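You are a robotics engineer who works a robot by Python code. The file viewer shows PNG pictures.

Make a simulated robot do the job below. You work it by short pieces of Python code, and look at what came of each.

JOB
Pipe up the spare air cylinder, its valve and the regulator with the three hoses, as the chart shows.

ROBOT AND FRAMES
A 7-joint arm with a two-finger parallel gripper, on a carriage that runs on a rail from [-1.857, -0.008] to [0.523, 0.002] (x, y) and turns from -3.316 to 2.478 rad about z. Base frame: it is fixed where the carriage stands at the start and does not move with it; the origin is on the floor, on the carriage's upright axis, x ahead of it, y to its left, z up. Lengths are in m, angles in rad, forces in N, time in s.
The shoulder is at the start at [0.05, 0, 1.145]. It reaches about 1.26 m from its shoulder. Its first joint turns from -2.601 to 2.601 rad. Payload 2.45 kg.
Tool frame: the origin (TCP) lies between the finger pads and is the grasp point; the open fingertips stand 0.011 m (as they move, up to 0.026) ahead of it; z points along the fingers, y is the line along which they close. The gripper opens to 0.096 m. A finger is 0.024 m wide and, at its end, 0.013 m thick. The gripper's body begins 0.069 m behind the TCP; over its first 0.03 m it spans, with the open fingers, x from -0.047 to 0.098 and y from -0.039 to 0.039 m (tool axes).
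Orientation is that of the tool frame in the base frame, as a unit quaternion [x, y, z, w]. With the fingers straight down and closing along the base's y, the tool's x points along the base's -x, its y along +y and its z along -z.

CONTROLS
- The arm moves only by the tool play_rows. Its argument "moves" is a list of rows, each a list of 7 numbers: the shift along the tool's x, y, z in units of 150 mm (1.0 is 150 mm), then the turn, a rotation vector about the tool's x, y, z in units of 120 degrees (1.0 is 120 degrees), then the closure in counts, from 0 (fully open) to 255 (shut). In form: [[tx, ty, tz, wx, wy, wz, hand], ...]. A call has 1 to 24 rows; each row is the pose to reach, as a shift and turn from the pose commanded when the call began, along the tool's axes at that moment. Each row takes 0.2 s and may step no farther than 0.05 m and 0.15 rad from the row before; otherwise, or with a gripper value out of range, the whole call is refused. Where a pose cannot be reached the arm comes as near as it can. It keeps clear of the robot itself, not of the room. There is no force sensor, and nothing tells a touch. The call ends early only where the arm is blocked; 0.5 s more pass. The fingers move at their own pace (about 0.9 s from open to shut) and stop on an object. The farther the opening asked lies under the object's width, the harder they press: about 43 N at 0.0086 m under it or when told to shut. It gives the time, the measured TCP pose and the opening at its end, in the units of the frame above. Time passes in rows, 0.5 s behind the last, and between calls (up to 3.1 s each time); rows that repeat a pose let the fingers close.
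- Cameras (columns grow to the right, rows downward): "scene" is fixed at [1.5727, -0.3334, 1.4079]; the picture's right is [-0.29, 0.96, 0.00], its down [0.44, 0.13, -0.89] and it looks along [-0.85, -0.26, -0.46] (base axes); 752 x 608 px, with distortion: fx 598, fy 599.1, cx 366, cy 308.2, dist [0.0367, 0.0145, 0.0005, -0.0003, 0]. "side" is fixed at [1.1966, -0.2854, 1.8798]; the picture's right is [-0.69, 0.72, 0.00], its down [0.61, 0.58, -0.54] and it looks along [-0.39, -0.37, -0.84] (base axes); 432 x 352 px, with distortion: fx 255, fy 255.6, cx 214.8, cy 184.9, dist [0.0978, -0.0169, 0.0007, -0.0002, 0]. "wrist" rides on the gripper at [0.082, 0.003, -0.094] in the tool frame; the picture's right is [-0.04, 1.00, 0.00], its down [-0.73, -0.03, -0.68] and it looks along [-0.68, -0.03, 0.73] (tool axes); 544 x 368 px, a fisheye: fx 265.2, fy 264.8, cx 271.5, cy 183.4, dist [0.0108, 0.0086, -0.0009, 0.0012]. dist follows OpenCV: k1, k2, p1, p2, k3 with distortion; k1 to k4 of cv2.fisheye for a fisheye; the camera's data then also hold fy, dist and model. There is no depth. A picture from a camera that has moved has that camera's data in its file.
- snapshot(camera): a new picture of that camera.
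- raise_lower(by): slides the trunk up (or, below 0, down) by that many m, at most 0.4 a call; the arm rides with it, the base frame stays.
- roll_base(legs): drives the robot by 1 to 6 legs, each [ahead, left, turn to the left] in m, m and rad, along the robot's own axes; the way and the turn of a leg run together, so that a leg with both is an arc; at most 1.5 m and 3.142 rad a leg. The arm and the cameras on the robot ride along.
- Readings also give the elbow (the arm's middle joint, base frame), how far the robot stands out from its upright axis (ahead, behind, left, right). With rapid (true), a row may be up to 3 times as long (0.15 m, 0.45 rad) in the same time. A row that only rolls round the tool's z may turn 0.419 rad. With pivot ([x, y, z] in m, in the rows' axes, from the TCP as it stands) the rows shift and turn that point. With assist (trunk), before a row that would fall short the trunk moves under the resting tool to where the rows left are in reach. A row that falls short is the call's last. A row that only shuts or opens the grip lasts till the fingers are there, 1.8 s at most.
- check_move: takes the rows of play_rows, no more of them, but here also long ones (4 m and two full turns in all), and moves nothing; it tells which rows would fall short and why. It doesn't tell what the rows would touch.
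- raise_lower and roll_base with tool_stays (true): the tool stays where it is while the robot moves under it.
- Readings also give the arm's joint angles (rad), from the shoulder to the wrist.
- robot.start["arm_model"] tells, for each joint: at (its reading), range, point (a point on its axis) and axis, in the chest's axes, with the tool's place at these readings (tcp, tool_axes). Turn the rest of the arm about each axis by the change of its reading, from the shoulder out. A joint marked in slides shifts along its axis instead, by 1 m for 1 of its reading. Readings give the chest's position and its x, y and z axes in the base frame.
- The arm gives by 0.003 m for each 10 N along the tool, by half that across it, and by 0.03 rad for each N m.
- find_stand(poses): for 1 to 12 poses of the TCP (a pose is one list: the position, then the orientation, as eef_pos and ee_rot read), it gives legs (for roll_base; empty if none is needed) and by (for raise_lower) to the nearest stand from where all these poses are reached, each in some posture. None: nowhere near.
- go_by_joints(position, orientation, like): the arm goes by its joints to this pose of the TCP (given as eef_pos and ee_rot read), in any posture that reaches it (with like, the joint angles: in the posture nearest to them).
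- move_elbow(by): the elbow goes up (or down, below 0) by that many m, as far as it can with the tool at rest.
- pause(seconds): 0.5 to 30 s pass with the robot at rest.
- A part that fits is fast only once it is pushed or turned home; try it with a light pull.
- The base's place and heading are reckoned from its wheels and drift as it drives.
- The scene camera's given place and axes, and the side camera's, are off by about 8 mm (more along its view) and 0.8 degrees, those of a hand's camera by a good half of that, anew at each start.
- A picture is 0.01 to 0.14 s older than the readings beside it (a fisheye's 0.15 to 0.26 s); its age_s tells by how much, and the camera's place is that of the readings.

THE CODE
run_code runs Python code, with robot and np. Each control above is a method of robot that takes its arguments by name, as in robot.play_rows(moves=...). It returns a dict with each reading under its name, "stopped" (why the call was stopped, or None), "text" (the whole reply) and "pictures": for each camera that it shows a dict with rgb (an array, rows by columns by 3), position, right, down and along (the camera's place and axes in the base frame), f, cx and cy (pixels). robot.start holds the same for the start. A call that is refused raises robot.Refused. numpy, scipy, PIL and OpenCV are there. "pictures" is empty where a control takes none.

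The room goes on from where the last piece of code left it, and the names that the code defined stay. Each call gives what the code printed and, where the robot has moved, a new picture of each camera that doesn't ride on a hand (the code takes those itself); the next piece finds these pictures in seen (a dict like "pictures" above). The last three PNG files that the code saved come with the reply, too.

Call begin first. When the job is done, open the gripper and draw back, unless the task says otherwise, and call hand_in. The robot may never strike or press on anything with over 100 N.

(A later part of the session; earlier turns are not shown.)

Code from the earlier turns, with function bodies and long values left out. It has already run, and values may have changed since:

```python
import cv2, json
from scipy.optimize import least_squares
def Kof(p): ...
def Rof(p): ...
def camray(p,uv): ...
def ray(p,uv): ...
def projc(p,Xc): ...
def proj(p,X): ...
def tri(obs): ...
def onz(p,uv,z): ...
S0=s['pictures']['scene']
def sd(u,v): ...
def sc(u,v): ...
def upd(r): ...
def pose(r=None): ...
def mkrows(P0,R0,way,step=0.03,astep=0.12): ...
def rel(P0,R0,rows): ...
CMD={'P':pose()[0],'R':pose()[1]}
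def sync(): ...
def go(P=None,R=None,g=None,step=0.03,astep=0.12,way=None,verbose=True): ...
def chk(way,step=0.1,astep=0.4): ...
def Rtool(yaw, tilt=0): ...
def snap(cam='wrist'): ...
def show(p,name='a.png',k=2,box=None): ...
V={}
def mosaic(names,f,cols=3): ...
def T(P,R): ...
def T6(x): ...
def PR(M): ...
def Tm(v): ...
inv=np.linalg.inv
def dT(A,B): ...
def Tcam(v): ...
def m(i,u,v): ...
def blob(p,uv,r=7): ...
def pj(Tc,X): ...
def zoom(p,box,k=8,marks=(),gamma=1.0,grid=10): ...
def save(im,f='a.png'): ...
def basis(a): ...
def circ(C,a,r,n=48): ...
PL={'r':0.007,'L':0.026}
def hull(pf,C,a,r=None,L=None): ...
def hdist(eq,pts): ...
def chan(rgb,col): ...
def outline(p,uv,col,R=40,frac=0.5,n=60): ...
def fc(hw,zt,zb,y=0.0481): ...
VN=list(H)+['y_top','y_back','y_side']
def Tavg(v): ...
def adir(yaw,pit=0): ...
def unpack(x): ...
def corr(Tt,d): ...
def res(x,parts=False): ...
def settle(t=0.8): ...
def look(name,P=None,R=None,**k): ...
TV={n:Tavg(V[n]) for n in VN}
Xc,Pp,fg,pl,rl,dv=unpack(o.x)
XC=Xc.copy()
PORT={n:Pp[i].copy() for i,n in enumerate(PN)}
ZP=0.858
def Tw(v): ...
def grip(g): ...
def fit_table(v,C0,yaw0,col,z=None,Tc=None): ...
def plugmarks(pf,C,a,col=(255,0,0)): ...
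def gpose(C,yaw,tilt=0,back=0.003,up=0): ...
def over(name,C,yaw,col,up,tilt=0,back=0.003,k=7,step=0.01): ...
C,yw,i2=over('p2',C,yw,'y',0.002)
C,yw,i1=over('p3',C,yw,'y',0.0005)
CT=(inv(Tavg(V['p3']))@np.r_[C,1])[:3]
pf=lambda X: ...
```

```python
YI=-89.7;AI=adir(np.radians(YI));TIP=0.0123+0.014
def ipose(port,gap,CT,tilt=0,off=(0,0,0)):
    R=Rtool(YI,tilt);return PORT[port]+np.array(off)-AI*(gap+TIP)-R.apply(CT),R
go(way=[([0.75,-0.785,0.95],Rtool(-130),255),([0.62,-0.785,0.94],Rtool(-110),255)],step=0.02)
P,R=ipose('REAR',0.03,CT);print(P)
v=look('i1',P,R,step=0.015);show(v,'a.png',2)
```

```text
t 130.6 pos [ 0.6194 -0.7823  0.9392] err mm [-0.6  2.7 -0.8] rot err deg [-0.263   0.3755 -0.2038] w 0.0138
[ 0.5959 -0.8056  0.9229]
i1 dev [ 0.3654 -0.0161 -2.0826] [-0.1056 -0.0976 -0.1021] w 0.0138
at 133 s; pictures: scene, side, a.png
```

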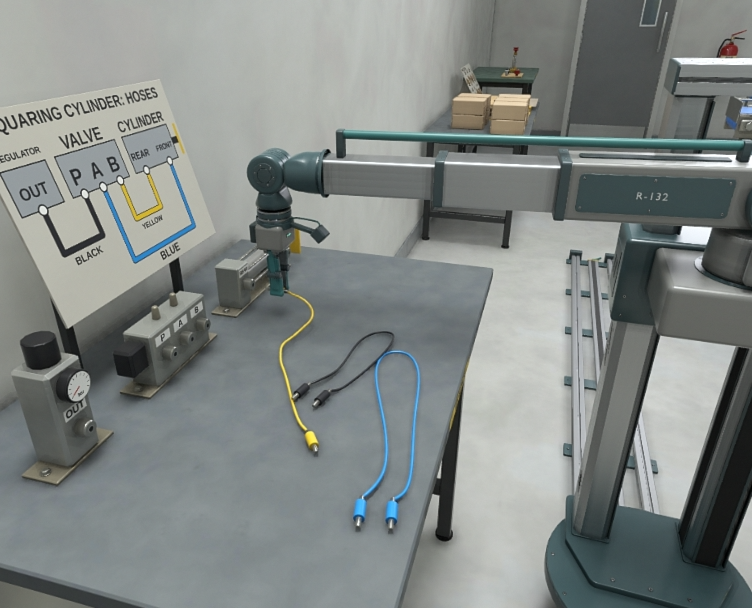

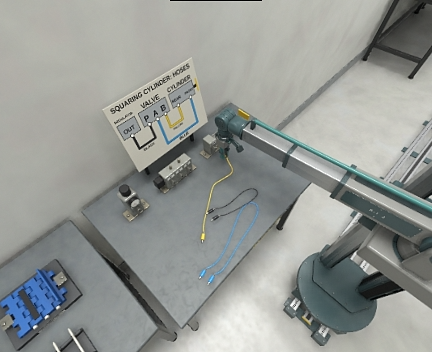

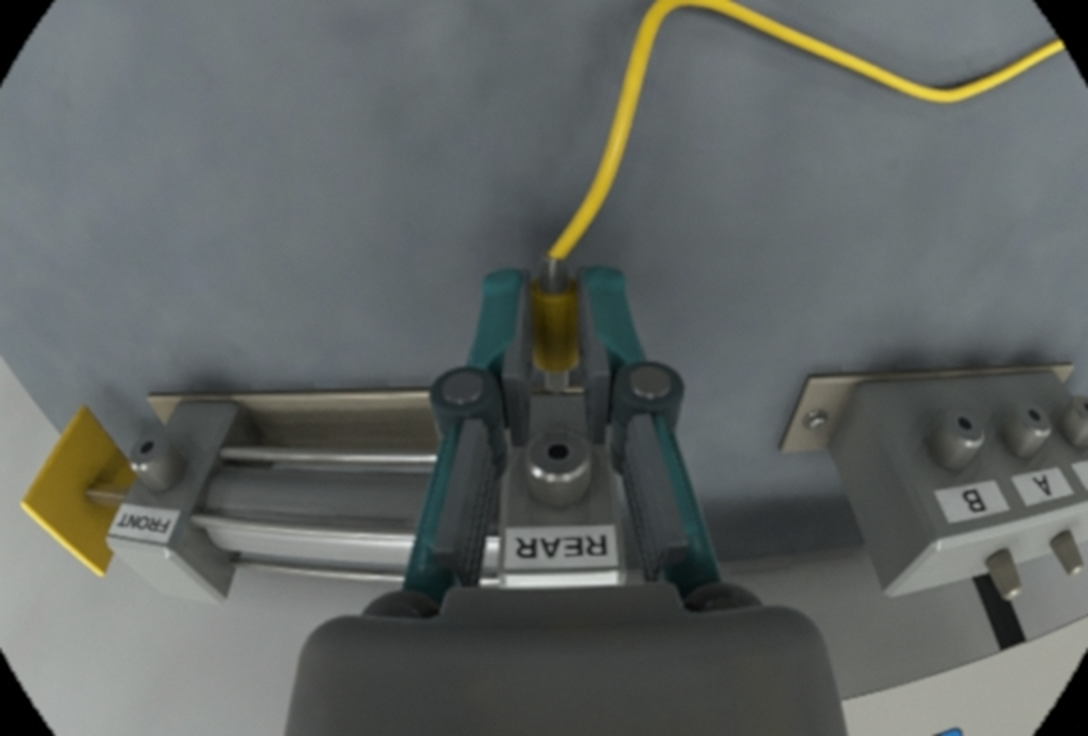

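```python
def findhole(v,uv,s=3):
    g=cv2.GaussianBlur(v['rgb'].astype(np.float32).mean(2),(0,0),1.3);u,w_=int(round(uv[0])),int(round(uv[1]))
    sub=g[w_-s:w_+s+1,u-s:u+s+1];i=np.unravel_index(sub.argmin(),sub.shape)
    return blob(v,(u-s+i[1],w_-s+i[0]))
def locate(v,ports,sp=0.0008,sr=0.003):
    T0=Tavg(v);ob=[]
    for q in ports:
        uv=pj(T0@XC,PORT[q])
        if 12<uv[0]<532 and 12<uv[1]<356:
            c,rr=findhole(v,uv);ob.append((q,c,rr))
    def f(d): 
        Tc=corr(T0,d)@XC
        return np.concatenate([(pj(Tc,PORT[q])-c)/0.25 for q,c,_ in ob]+[d[:3]/sp,d[3:]/sr])
    o=least_squares(f,np.zeros(6),x_scale=.001,loss='soft_l1',f_scale=2);Tt=corr(T0,o.x)
    return Tt,ob,o
def tiperr(Tt,port,CT,AT):
    tip=(Tt@np.r_[CT+np.array(AT)*TIP,1])[:3];d=tip-PORT[port];side=np.array([-AI[1],AI[0],0])
    return np.array([d@side,-d@AI,d[2]])
def status(name,port,ports,CT,AT=(-1,0,0),box=(240,120,315,240),k=7):
    v=V[name];Tt,ob,o=locate(v,ports);e=tiperr(Tt,port,CT,AT)
    print(name,'tip side/gap/up mm',e*1e3,'| by readings',tiperr(Tavg(v),port,CT,AT)*1e3,'| cmd',tiperr(v['cmd'],port,CT,AT)*1e3,'res px',np.round(o.fun[:-6]*.25,2),'ax',Tt[:3,:3]@AT)
    Tc=Tt@XC
    return e,zoom(v,box,k,plugmarks(lambda X:pj(XC,X),CT,AT)+[(pj(Tc,circ(PORT[port],AI,0.003)),(0,255,0),'closed')],0.75)
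e,i1=status('i1','REAR',['REAR','FRONT','B','A'],CT)
SIDE=np.array([-AI[1],AI[0],0])
def adj(name,e,gap,**k): return look(name,CMD['P']-SIDE*e[0]-np.array([0,0,e[2]])+AI*(e[1]-gap),step=k.get('step',0.006))
adj('i2',e,0.007)
e,i2=status('i2','REAR',['REAR','FRONT','B','A'],CT)
save(np.hstack([i1,i2]))
```

```text
i1 tip side/gap/up mm [ 0.473  29.5407 -0.8432] | by readings [ 0.3465 29.9445 -2.0274] | cmd [ 0. 30.  0.] res px [ 0.03  0.12 -0.03 -0.02 -0.02 -0.07  0.03  0.02] ax [ 0.004  -1.      0.0027]
i2 dev [ 0.2418  0.5595 -0.4122] [-0.1168 -0.1575 -0.12  ] w 0.0138
i2 tip side/gap/up mm [-0.5773  7.2114  1.2151] | by readings [-0.2353  7.9759  0.4921] | cmd [-0.473   7.4593  0.8432] res px [ 0.    0.29 -0.01 -0.11 -0.01 -0.07 -0.01 -0.08] ax [ 0.0037 -1.      0.0026]
at 135 s; pictures: scene, side, a.png
```

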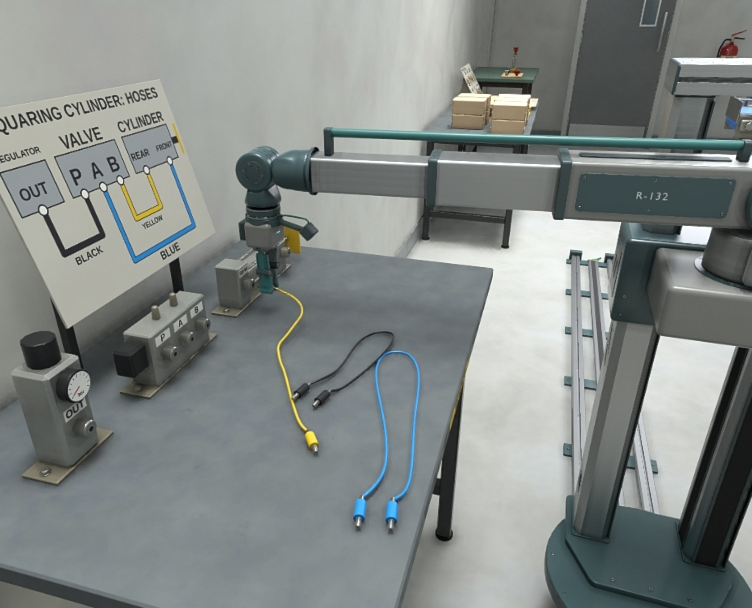

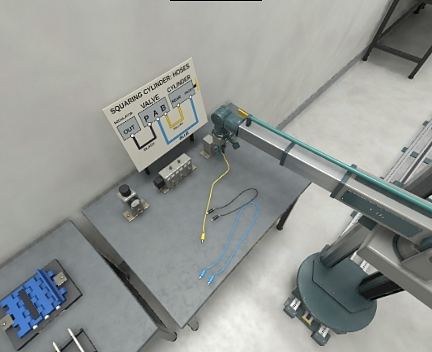

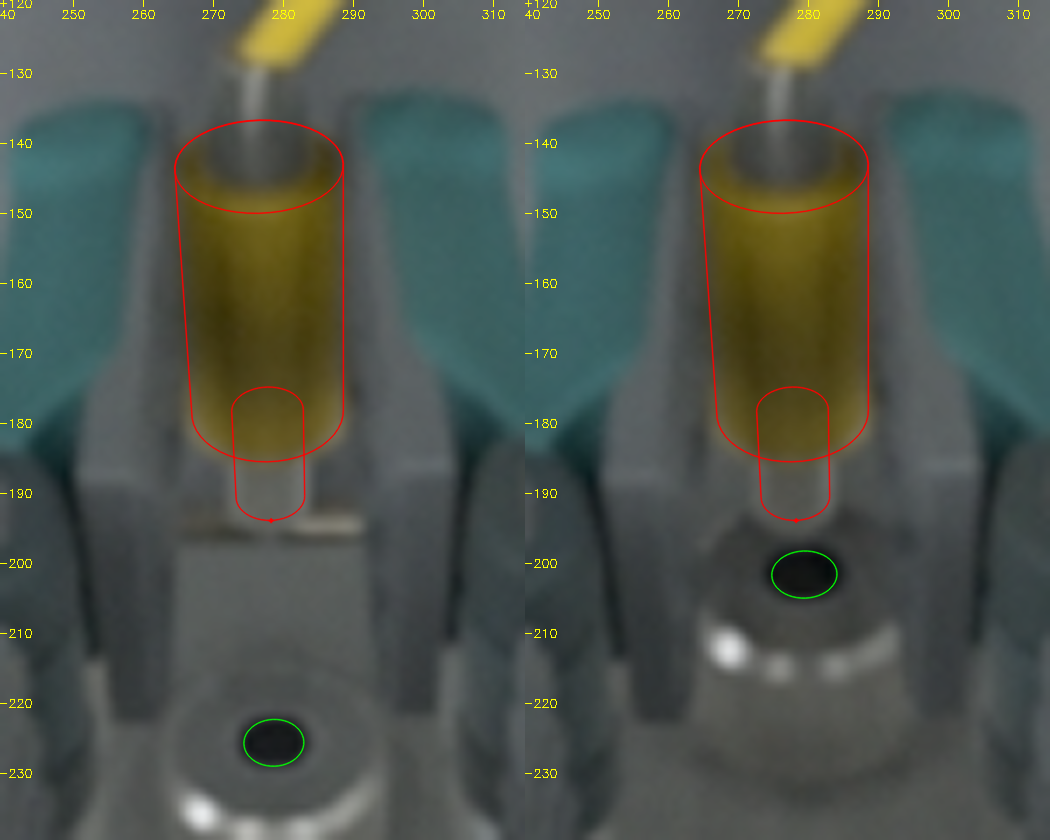

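```python
adj('i3',e*[0.8,1,0.8],0.002)
e,i1=status('i3','REAR',['FRONT','B','A'],CT)
if abs(e[0])<0.001 and abs(e[2])<0.001:
    adj('i4',e*[0.7,1,0.7],-0.004,step=0.002)
    e,i2=status('i4','REAR',['FRONT','B','A'],CT)
    save(np.hstack([i1,i2]))
else: save(i1)
```

```text
i3 dev [-0.2691  0.2864  0.7457] [-0.1063 -0.1336 -0.1431] w 0.0138
i3 tip side/gap/up mm [-0.3259  2.044   0.8679] | by readings [-0.3061  2.498   0.6724] | cmd [-0.0112  2.2479 -0.1289] res px [ 0.01  0.04  0.    0.05 -0.02 -0.05] ax [ 0.0038 -1.      0.0021]
i4 dev [-0.4753  6.1286  0.5684] [ 0.4847  0.0706 -0.1179] w 0.0138
i4 tip side/gap/up mm [-0.0359  1.8187  0.0661] | by readings [-0.3116  2.5078 -0.4194] | cmd [ 0.2169 -3.7961 -0.7365] res px [ 0.02  0.    0.07  0.11 -0.07 -0.06] ax [ 0.0025 -1.     -0.0081]
at 138 s; pictures: scene, side, a.png
```

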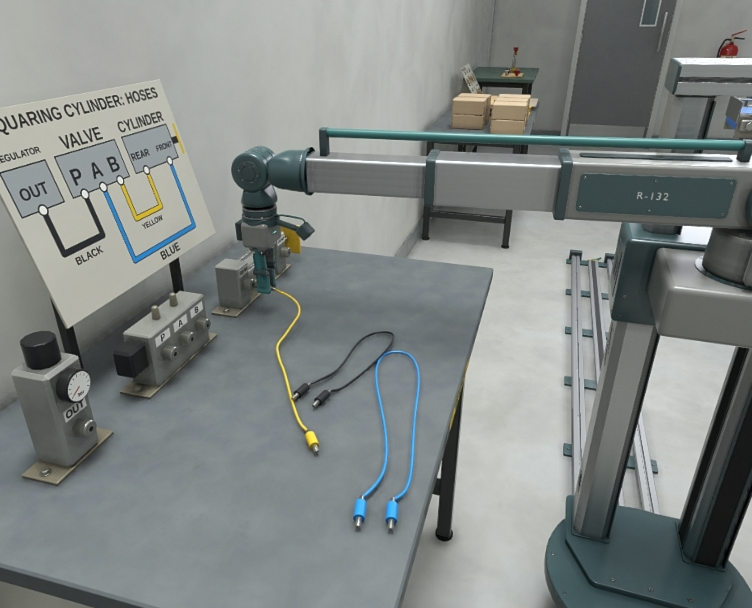

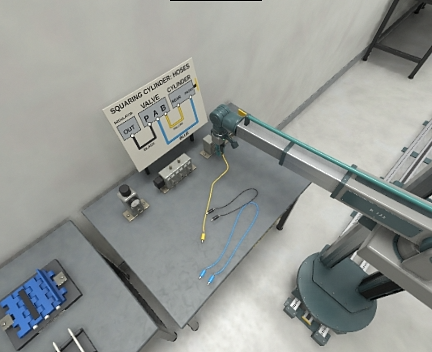

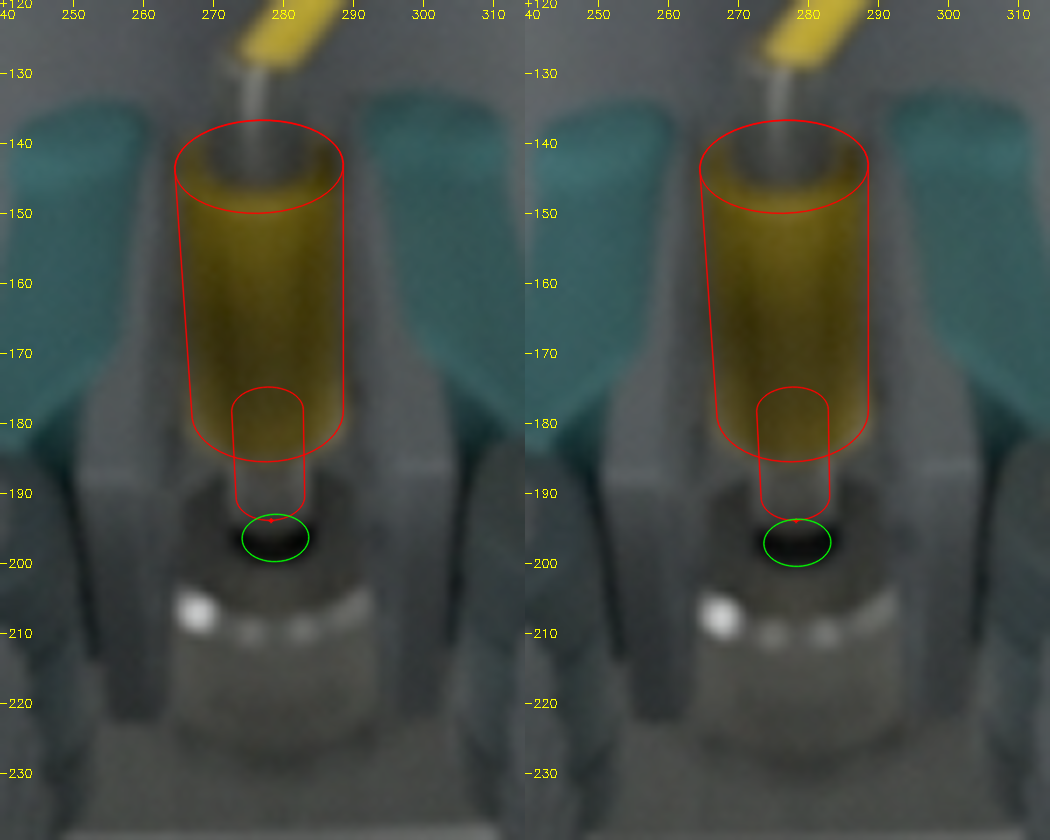

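```python
sc_i4=seen['scene']
look('i5',CMD['P']-AI*0.010,step=0.005)
e,i1=status('i5','REAR',['REAR','FRONT','B','A'],CT)
sc_i5=snap('scene')
v=V['y_side'];Tc=corr(TV['y_side'],dv[VN.index('y_side')])@XC
mk=[]
for i in(0,1):
    C_=pl[4*i:4*i+3];a_=adir(pl[4*i+3]);mk+=[(pj(Tc,np.array([C_+a_*d for d in(-.0123,.0123,.0223,.0243,.0263,.0283)])),(255,0,0))]
save(zoom(v,(255,75,365,175),12,mk,0.8),'a.png')
save(np.hstack([zoom(sc_i4,(225,240,305,310),10),zoom(sc_i5,(225,240,305,310),10)]),'b.png')
save(np.hstack([zoom(V[n],(255,170,302,235),11,gamma=0.6) for n in['i3','i4','i5']]),'c.png')
```

```text
i5 dev [1.0369 0.0834 0.1422] [-0.1341 -0.0704 -0.0784] w 0.0138
i5 tip side/gap/up mm [0.8064 6.1751 0.2732] | by readings [ 1.2381  6.2344 -0.5243] | cmd [ 0.2169  6.2039 -0.7365] res px [-0.    0.33 -0.04 -0.17 -0.   -0.08  0.   -0.08] ax [ 0.0036 -1.      0.0027]
at 140 s; pictures: scene, side, a.png, b.png, c.png
```

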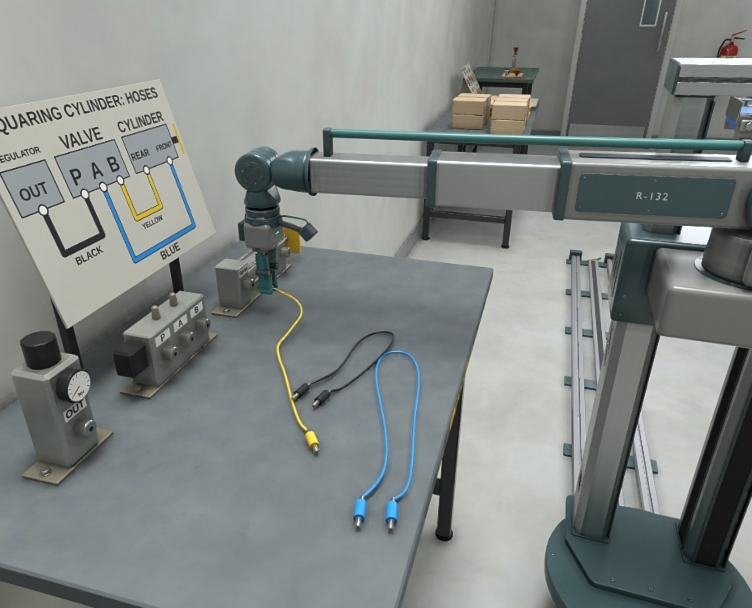

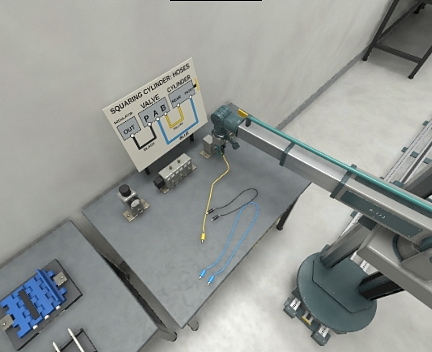

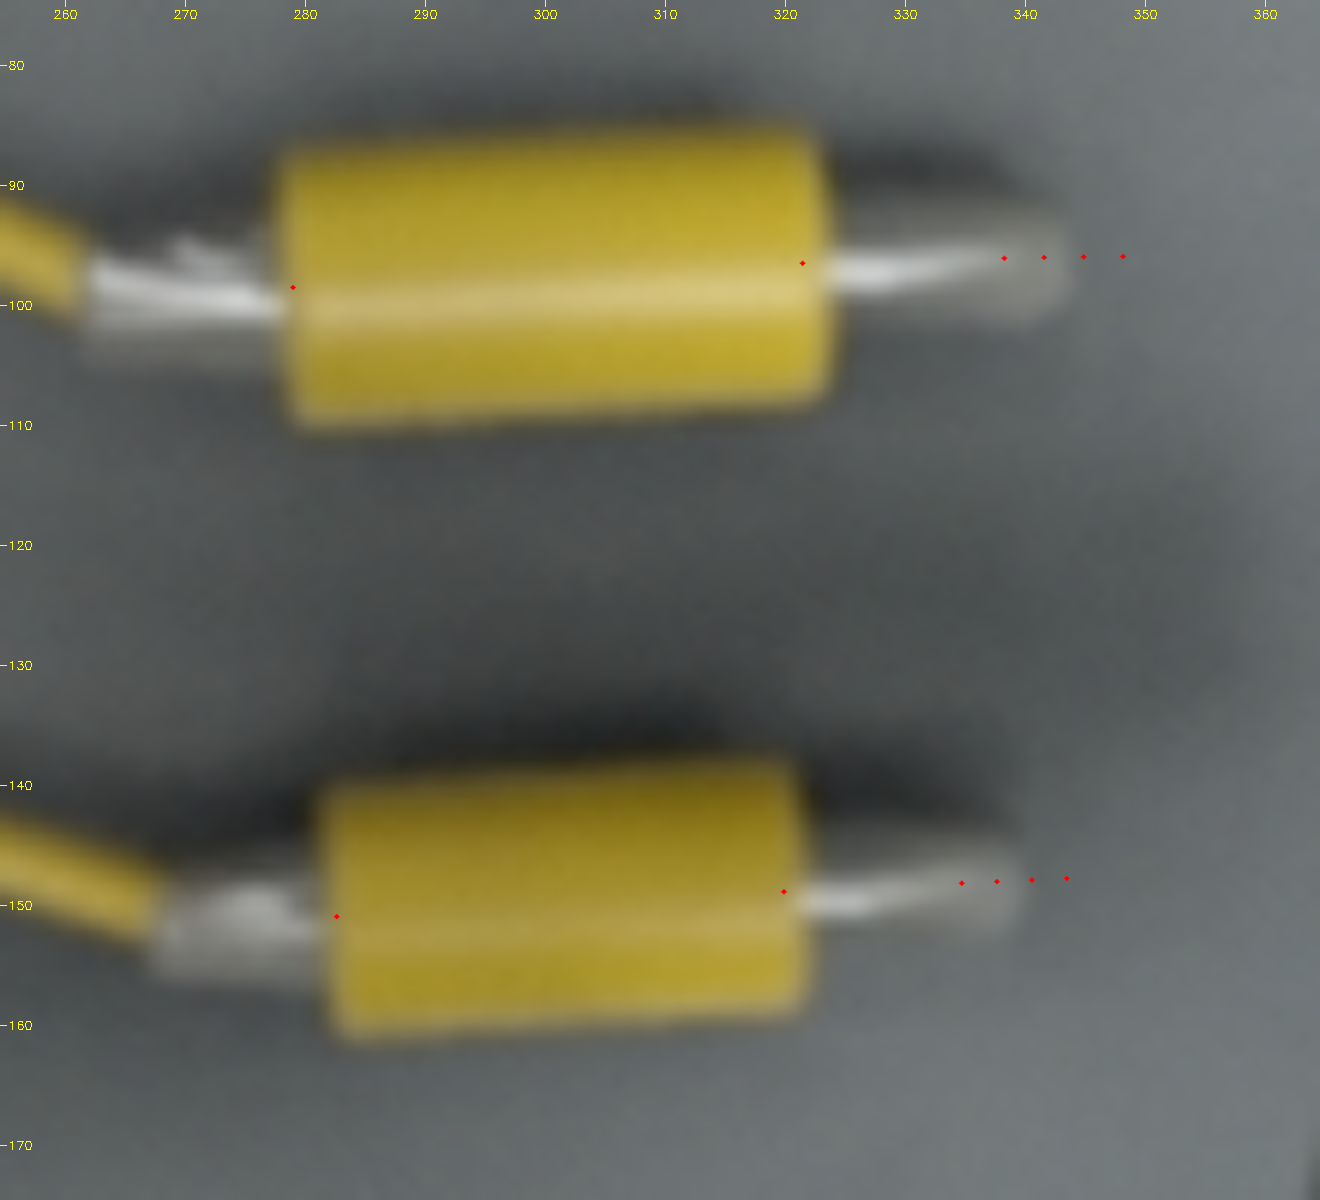

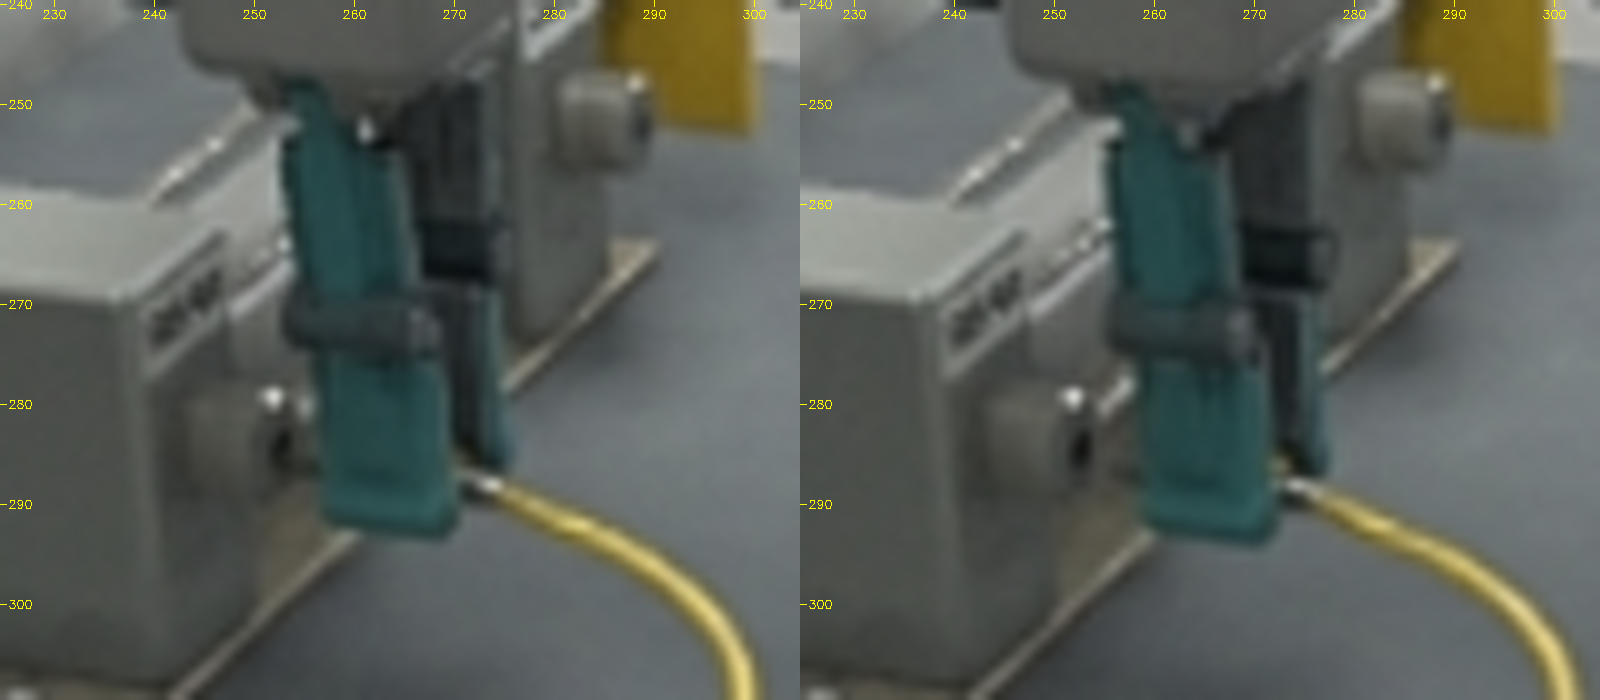

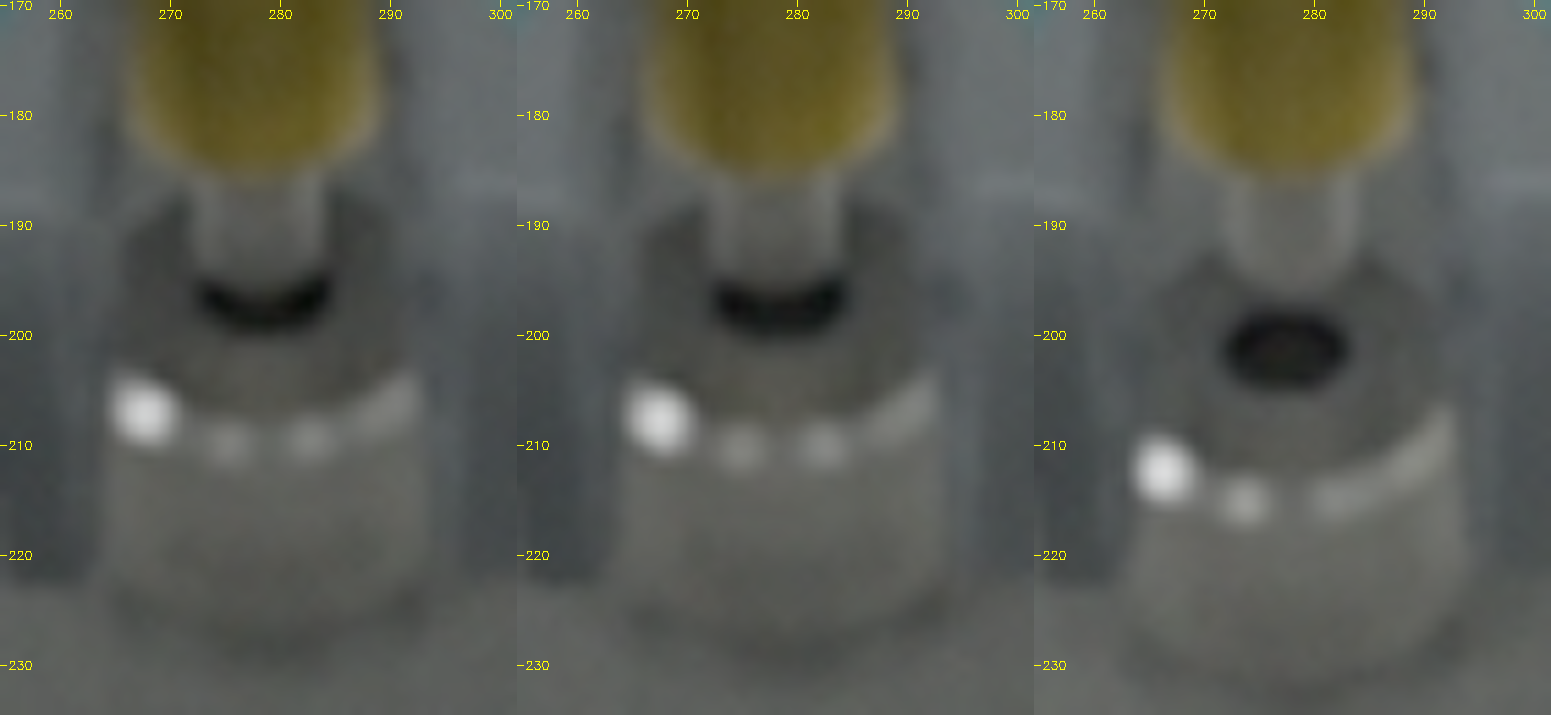

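```python
g={'OUT':(91,429),'P':(175,353),'A':(192,338),'B':(207.5,324.5),'REAR':(252.5,284),'FRONT':(288.5,252)}
so={}
for q,uv in g.items():
    gg=cv2.GaussianBlur(cv2.resize(S0['rgb'].astype(np.float32).mean(2)[int(uv[1])-4:int(uv[1])+5,int(uv[0])-4:int(uv[0])+5],None,fx=10,fy=10,interpolation=cv2.INTER_CUBIC),(0,0),8)
    sub=gg[20:70,20:70];i=np.unravel_index(sub.argmin(),sub.shape);so[q]=np.array([int(uv[0])-4+(i[1]+20.5)/10-.5,int(uv[1])-4+(i[0]+20.5)/10-.5])
TS0=Tcam(S0)
def pjs(Ts,X,p=S0):
    X=np.array(X,float);uv=projc(p,(np.atleast_2d(X)-Ts[:3,3])@Ts[:3,:3]);return uv[0] if X.ndim==1 else uv
o=least_squares(lambda d:np.concatenate([(pjs(corr(TS0,d),PORT[q])-so[q])/0.3 for q in so]+[d[:3]/0.01,d[3:]/0.014]),np.zeros(6));TS=corr(TS0,o.x);print(o.x,o.fun[:12]*.3)
def scene_over(sc_,Tt,CT,AT=(-1,0,0),k=14,R=25,w=0.0138):
    Cw=(Tt@np.r_[CT,1])[:3];a=Tt[:3,:3]@np.array(AT,float);pf=lambda X:pjs(TS,X);c=pf(Cw)
    f4=fc(.0115,.0258,-.017,w/2+0.013)
    f4=(Tt@np.c_[f4,np.ones(8)].T).T[:,:3]
    mk=[(pf(np.array([Cw+a*TIP,Cw-a*0.022])),(255,0,0)),(pf(f4),(0,255,255))]+[(pf(np.array(list(PORT.values()))),(0,255,0))]
    return zoom(sc_,(c[0]-R,c[1]-R,c[0]+R,c[1]+R),k,mk,0.7)
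save(np.hstack([scene_over(sc_i4,locate(V['i4'],['FRONT','B','A'])[0],CT),scene_over(sc_i5,locate(V['i5'],['REAR','FRONT','B','A'])[0],CT)]))
pf=lambda X:pjs(TS,X)
save(zoom(S0,(180,465,250,525),14,plugmarks(pf,pl[:3],adir(pl[3]))+plugmarks(pf,pl[4:7],adir(pl[7]))),'b.png')
```

```text
[-0.0059 -0.0005 -0.0036  0.0032  0.0022  0.0052] [ 0.0465 -0.0032 -0.0144  0.0872  0.0128 -0.0412 -0.0397 -0.1043 -0.0833  0.0794  0.0702 -0.015 ]
at 140 s; pictures: a.png, b.png
```

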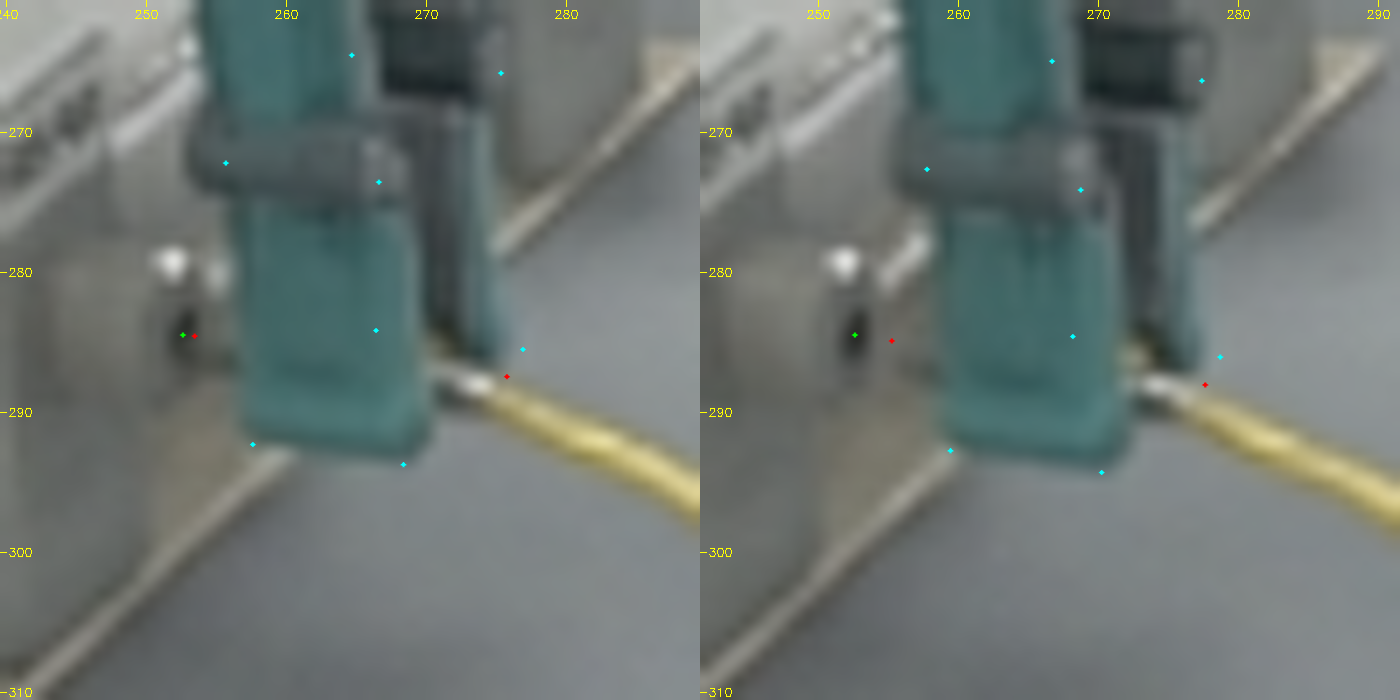

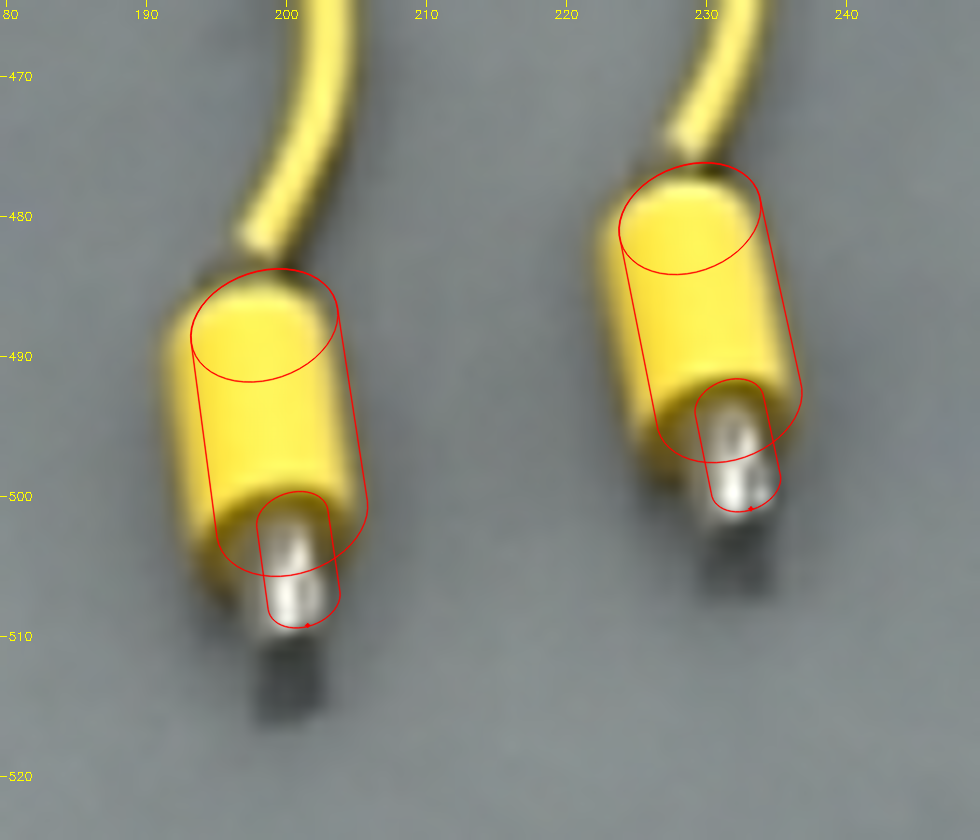

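```python
CT=np.array([-0.0057,0,0.0230]);PL['r']=0.0069;PL['L']=0.0252;TIP=0.0126+0.0135
e,i0=status('i5','REAR',['REAR','FRONT','B','A'],CT)
adj('i6',e,0.003)
e,i1=status('i6','REAR',['FRONT','B','A'],CT)
adj('i7',e*[0.7,1,0.7],-0.003,step=0.002)
e,i2=status('i7','REAR',['FRONT','B','A'],CT)
save(np.hstack([i0,i1,i2]))
```

```text
i5 tip side/gap/up mm [ 0.8044  4.1438 -2.4375] | by readings [ 1.2386  4.2042 -3.2358] | cmd [ 0.2169  4.18   -3.4527] res px [-0.    0.33 -0.04 -0.17 -0.   -0.08  0.   -0.08] ax [ 0.0036 -1.      0.0027]
i6 dev [0.8036 1.3652 0.1756] [-0.1137 -0.0655 -0.0951] w 0.0138
i6 tip side/gap/up mm [-0.1013  3.969  -0.5354] | by readings [ 0.1965  4.3515 -0.7763] | cmd [-0.5875  3.0362 -1.0152] res px [-0.01  0.02 -0.04  0.03  0.02 -0.01] ax [ 0.0032 -1.      0.0022]
i7 dev [-0.3409  1.8047  0.6352] [ 0.0126 -0.1755  0.0723] w 0.0138
i7 tip side/gap/up mm [-0.2497 -2.775   0.7348] | by readings [-0.7374 -2.1215 -0.0116] | cmd [-0.5166 -3.9327 -0.6404] res px [ 0.02  0.03  0.06  0.04 -0.03 -0.  ] ax [ 0.0071 -1.      0.0003]
at 143 s; pictures: scene, side, a.png
```

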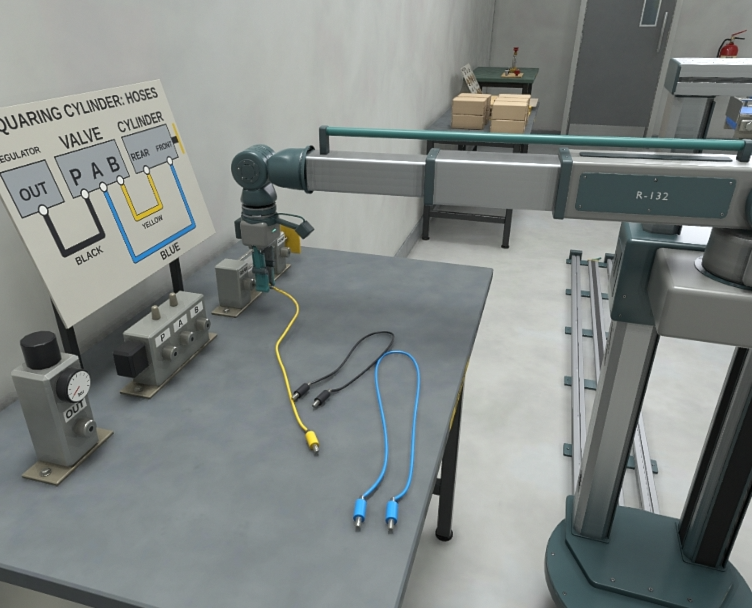

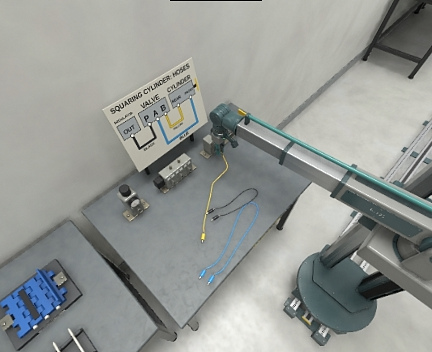

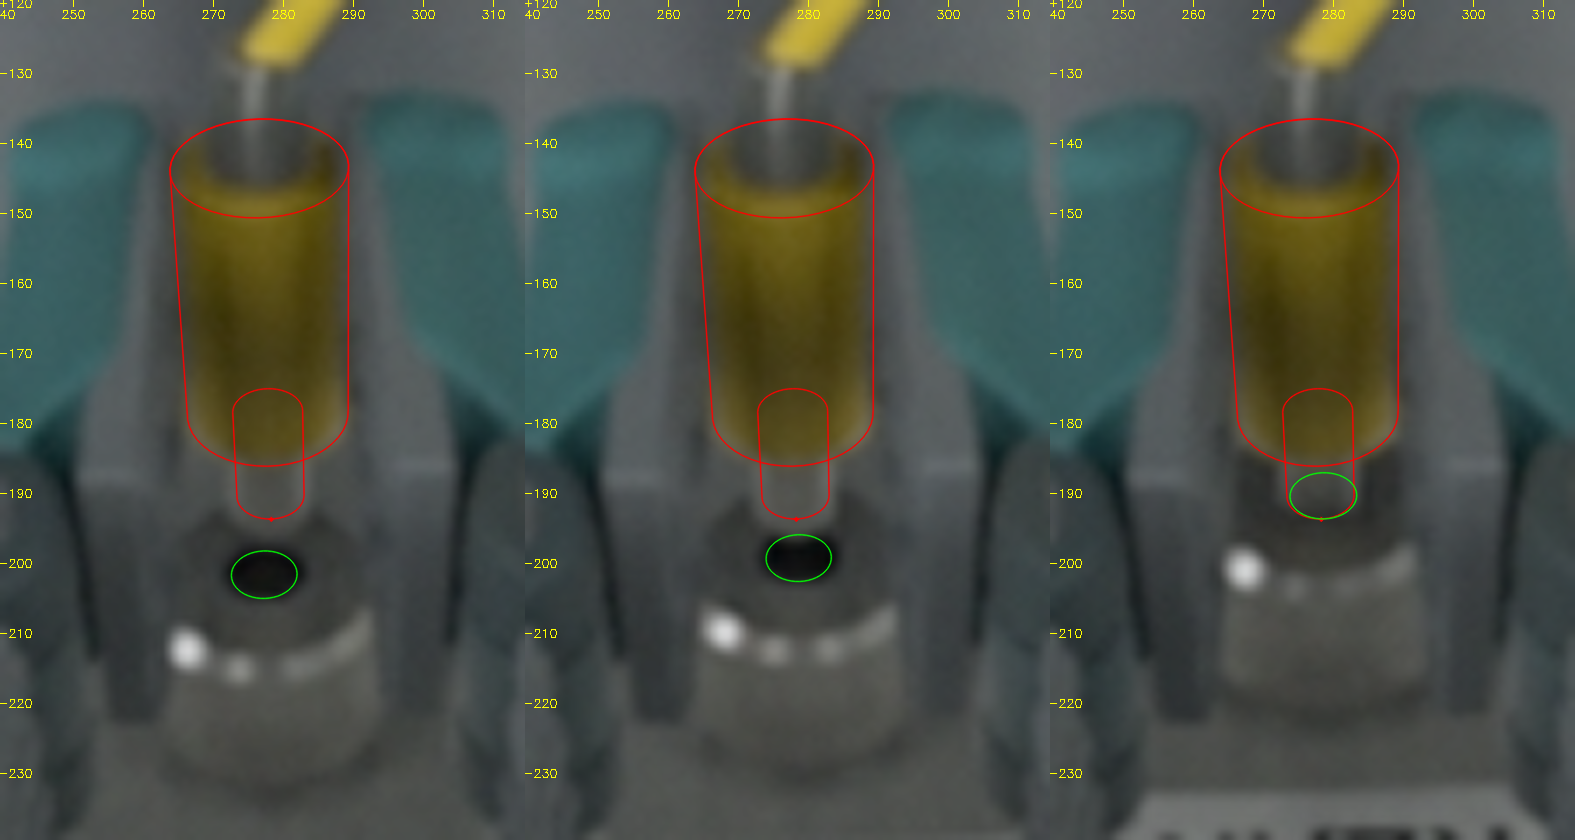

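```python
ims=[]
for i,d in enumerate([0.004,0.004,0.004]):
    look('j%d'%i,CMD['P']+AI*d+[0,0,0.0005 if i==0 else 0],step=0.002)
    e,im=status('j%d'%i,'REAR',['FRONT','B','A'],CT);ims.append(im)
    lag=e[1]-tiperr(V['j%d'%i]['cmd'],'REAR',CT,(-1,0,0))[1];print('lag',lag)
    if lag>0.005: break
save(np.hstack(ims))
```

```text
j0 dev [0.8404 1.0951 1.2603] [ 0.1808 -0.2721  0.0097] w 0.0138
j0 tip side/gap/up mm [ 0.0976 -6.3728  0.791 ] | by readings [ 0.4448 -6.7699  1.0207] | cmd [-0.5166 -7.9327 -0.1404] res px [-0.03  0.   -0.    0.01 -0.02 -0.05] ax [ 0.0058 -1.     -0.0033]
lag 0.0015599550745783383
j1 dev [0.2651 3.7175 0.6885] [ 0.6113 -0.0914  0.0029] w 0.0138
j1 tip side/gap/up mm [-0.0894 -7.9476  0.7714] | by readings [-0.1921 -7.9697  0.2104] | cmd [ -0.5166 -11.9327  -0.1404] res px [-0.02  0.01  0.03  0.01] ax [ 0.0054 -0.9999 -0.0105]
lag 0.003985173640200967
j2 dev [1.1483 5.3893 0.6652] [ 0.5939 -0.0408 -0.0875] w 0.0138
j2 tip side/gap/up mm [  0.3247 -11.1355   0.7687] | by readings [  0.6293 -10.3094   0.1965] | cmd [ -0.5166 -15.9327  -0.1404] res px [-0.01  0.04 -0.02  0.03] ax [ 0.0032 -0.9999 -0.01  ]
lag 0.004797198097094089
at 148 s; pictures: scene, side, a.png
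```

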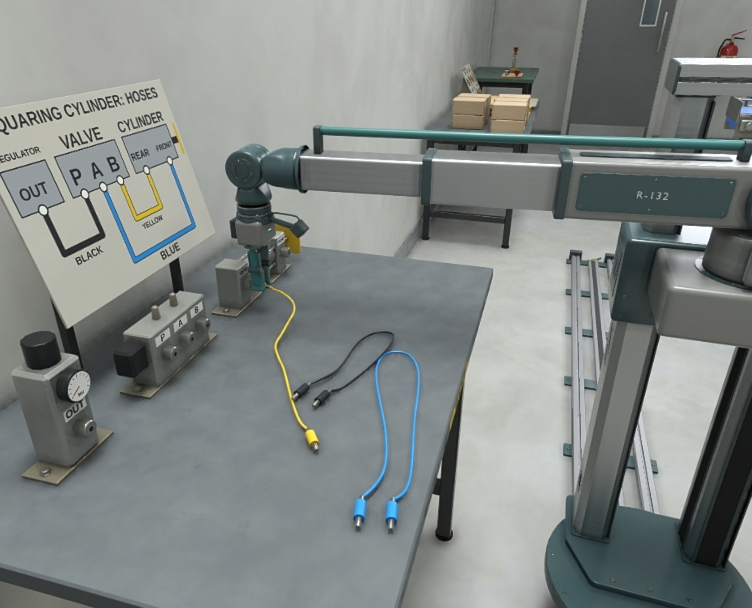

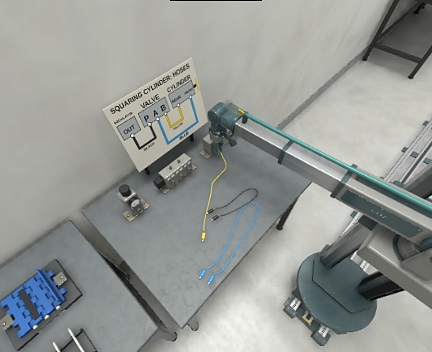

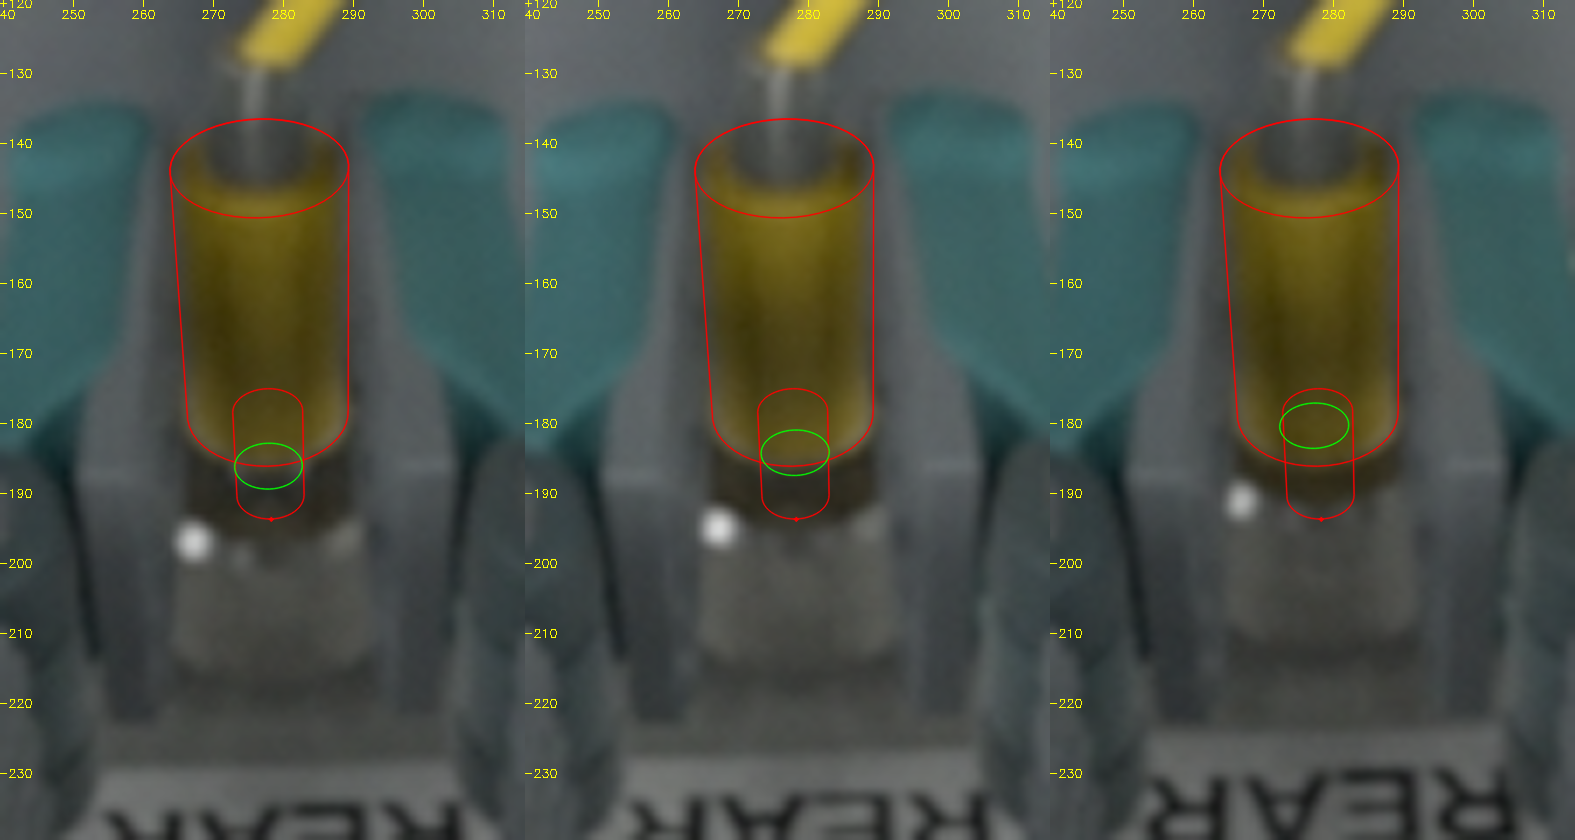

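```python
ims=[];last=e[1]
for i in range(3,6):
    look('j%d'%i,CMD['P']+AI*0.002,step=0.002)
    e,im=status('j%d'%i,'REAR',['FRONT','B'],CT);ims.append(im)
    lag=e[1]-tiperr(V['j%d'%i]['cmd'],'REAR',CT,(-1,0,0))[1];print('lag',lag)
    if lag>0.007: break
save(np.hstack(ims))
```

```text
j3 dev [1.2721 5.22   0.6665] [ 0.4807 -0.1236  0.0046] w 0.0138
j3 tip side/gap/up mm [  0.162  -12.9711   0.649 ] | by readings [  0.8363 -12.5257   0.2605] | cmd [ -0.5166 -17.9327  -0.1404] res px [-0.04  0.02 -0.03  0.02] ax [ 0.0041 -1.     -0.0081]
lag 0.004961662601917542
j4 dev [0.3276 6.4749 0.1853] [ 0.6885 -0.1648  0.0331] w 0.0138
j4 tip side/gap/up mm [ -0.0704 -13.0072   0.6414] | by readings [ -0.0687 -13.1813  -0.335 ] | cmd [ -0.5166 -19.9327  -0.1404] res px [-0.04  0.02  0.04  0.01] ax [ 0.0058 -0.9999 -0.0118]
lag 0.006925517160817091
j5 dev [0.2735 8.7878 0.5963] [ 0.909  -0.295   0.0327] w 0.0138
j5 tip side/gap/up mm [ -0.1069 -12.9923   0.6196] | by readings [ -0.0573 -12.7782  -0.0445] | cmd [ -0.5166 -21.9327  -0.1404] res px [-0.02  0.04  0.02  0.  ] ax [ 0.0066 -0.9999 -0.0156]
lag 0.00894039991216211
at 152 s; pictures: scene, side, a.png
```

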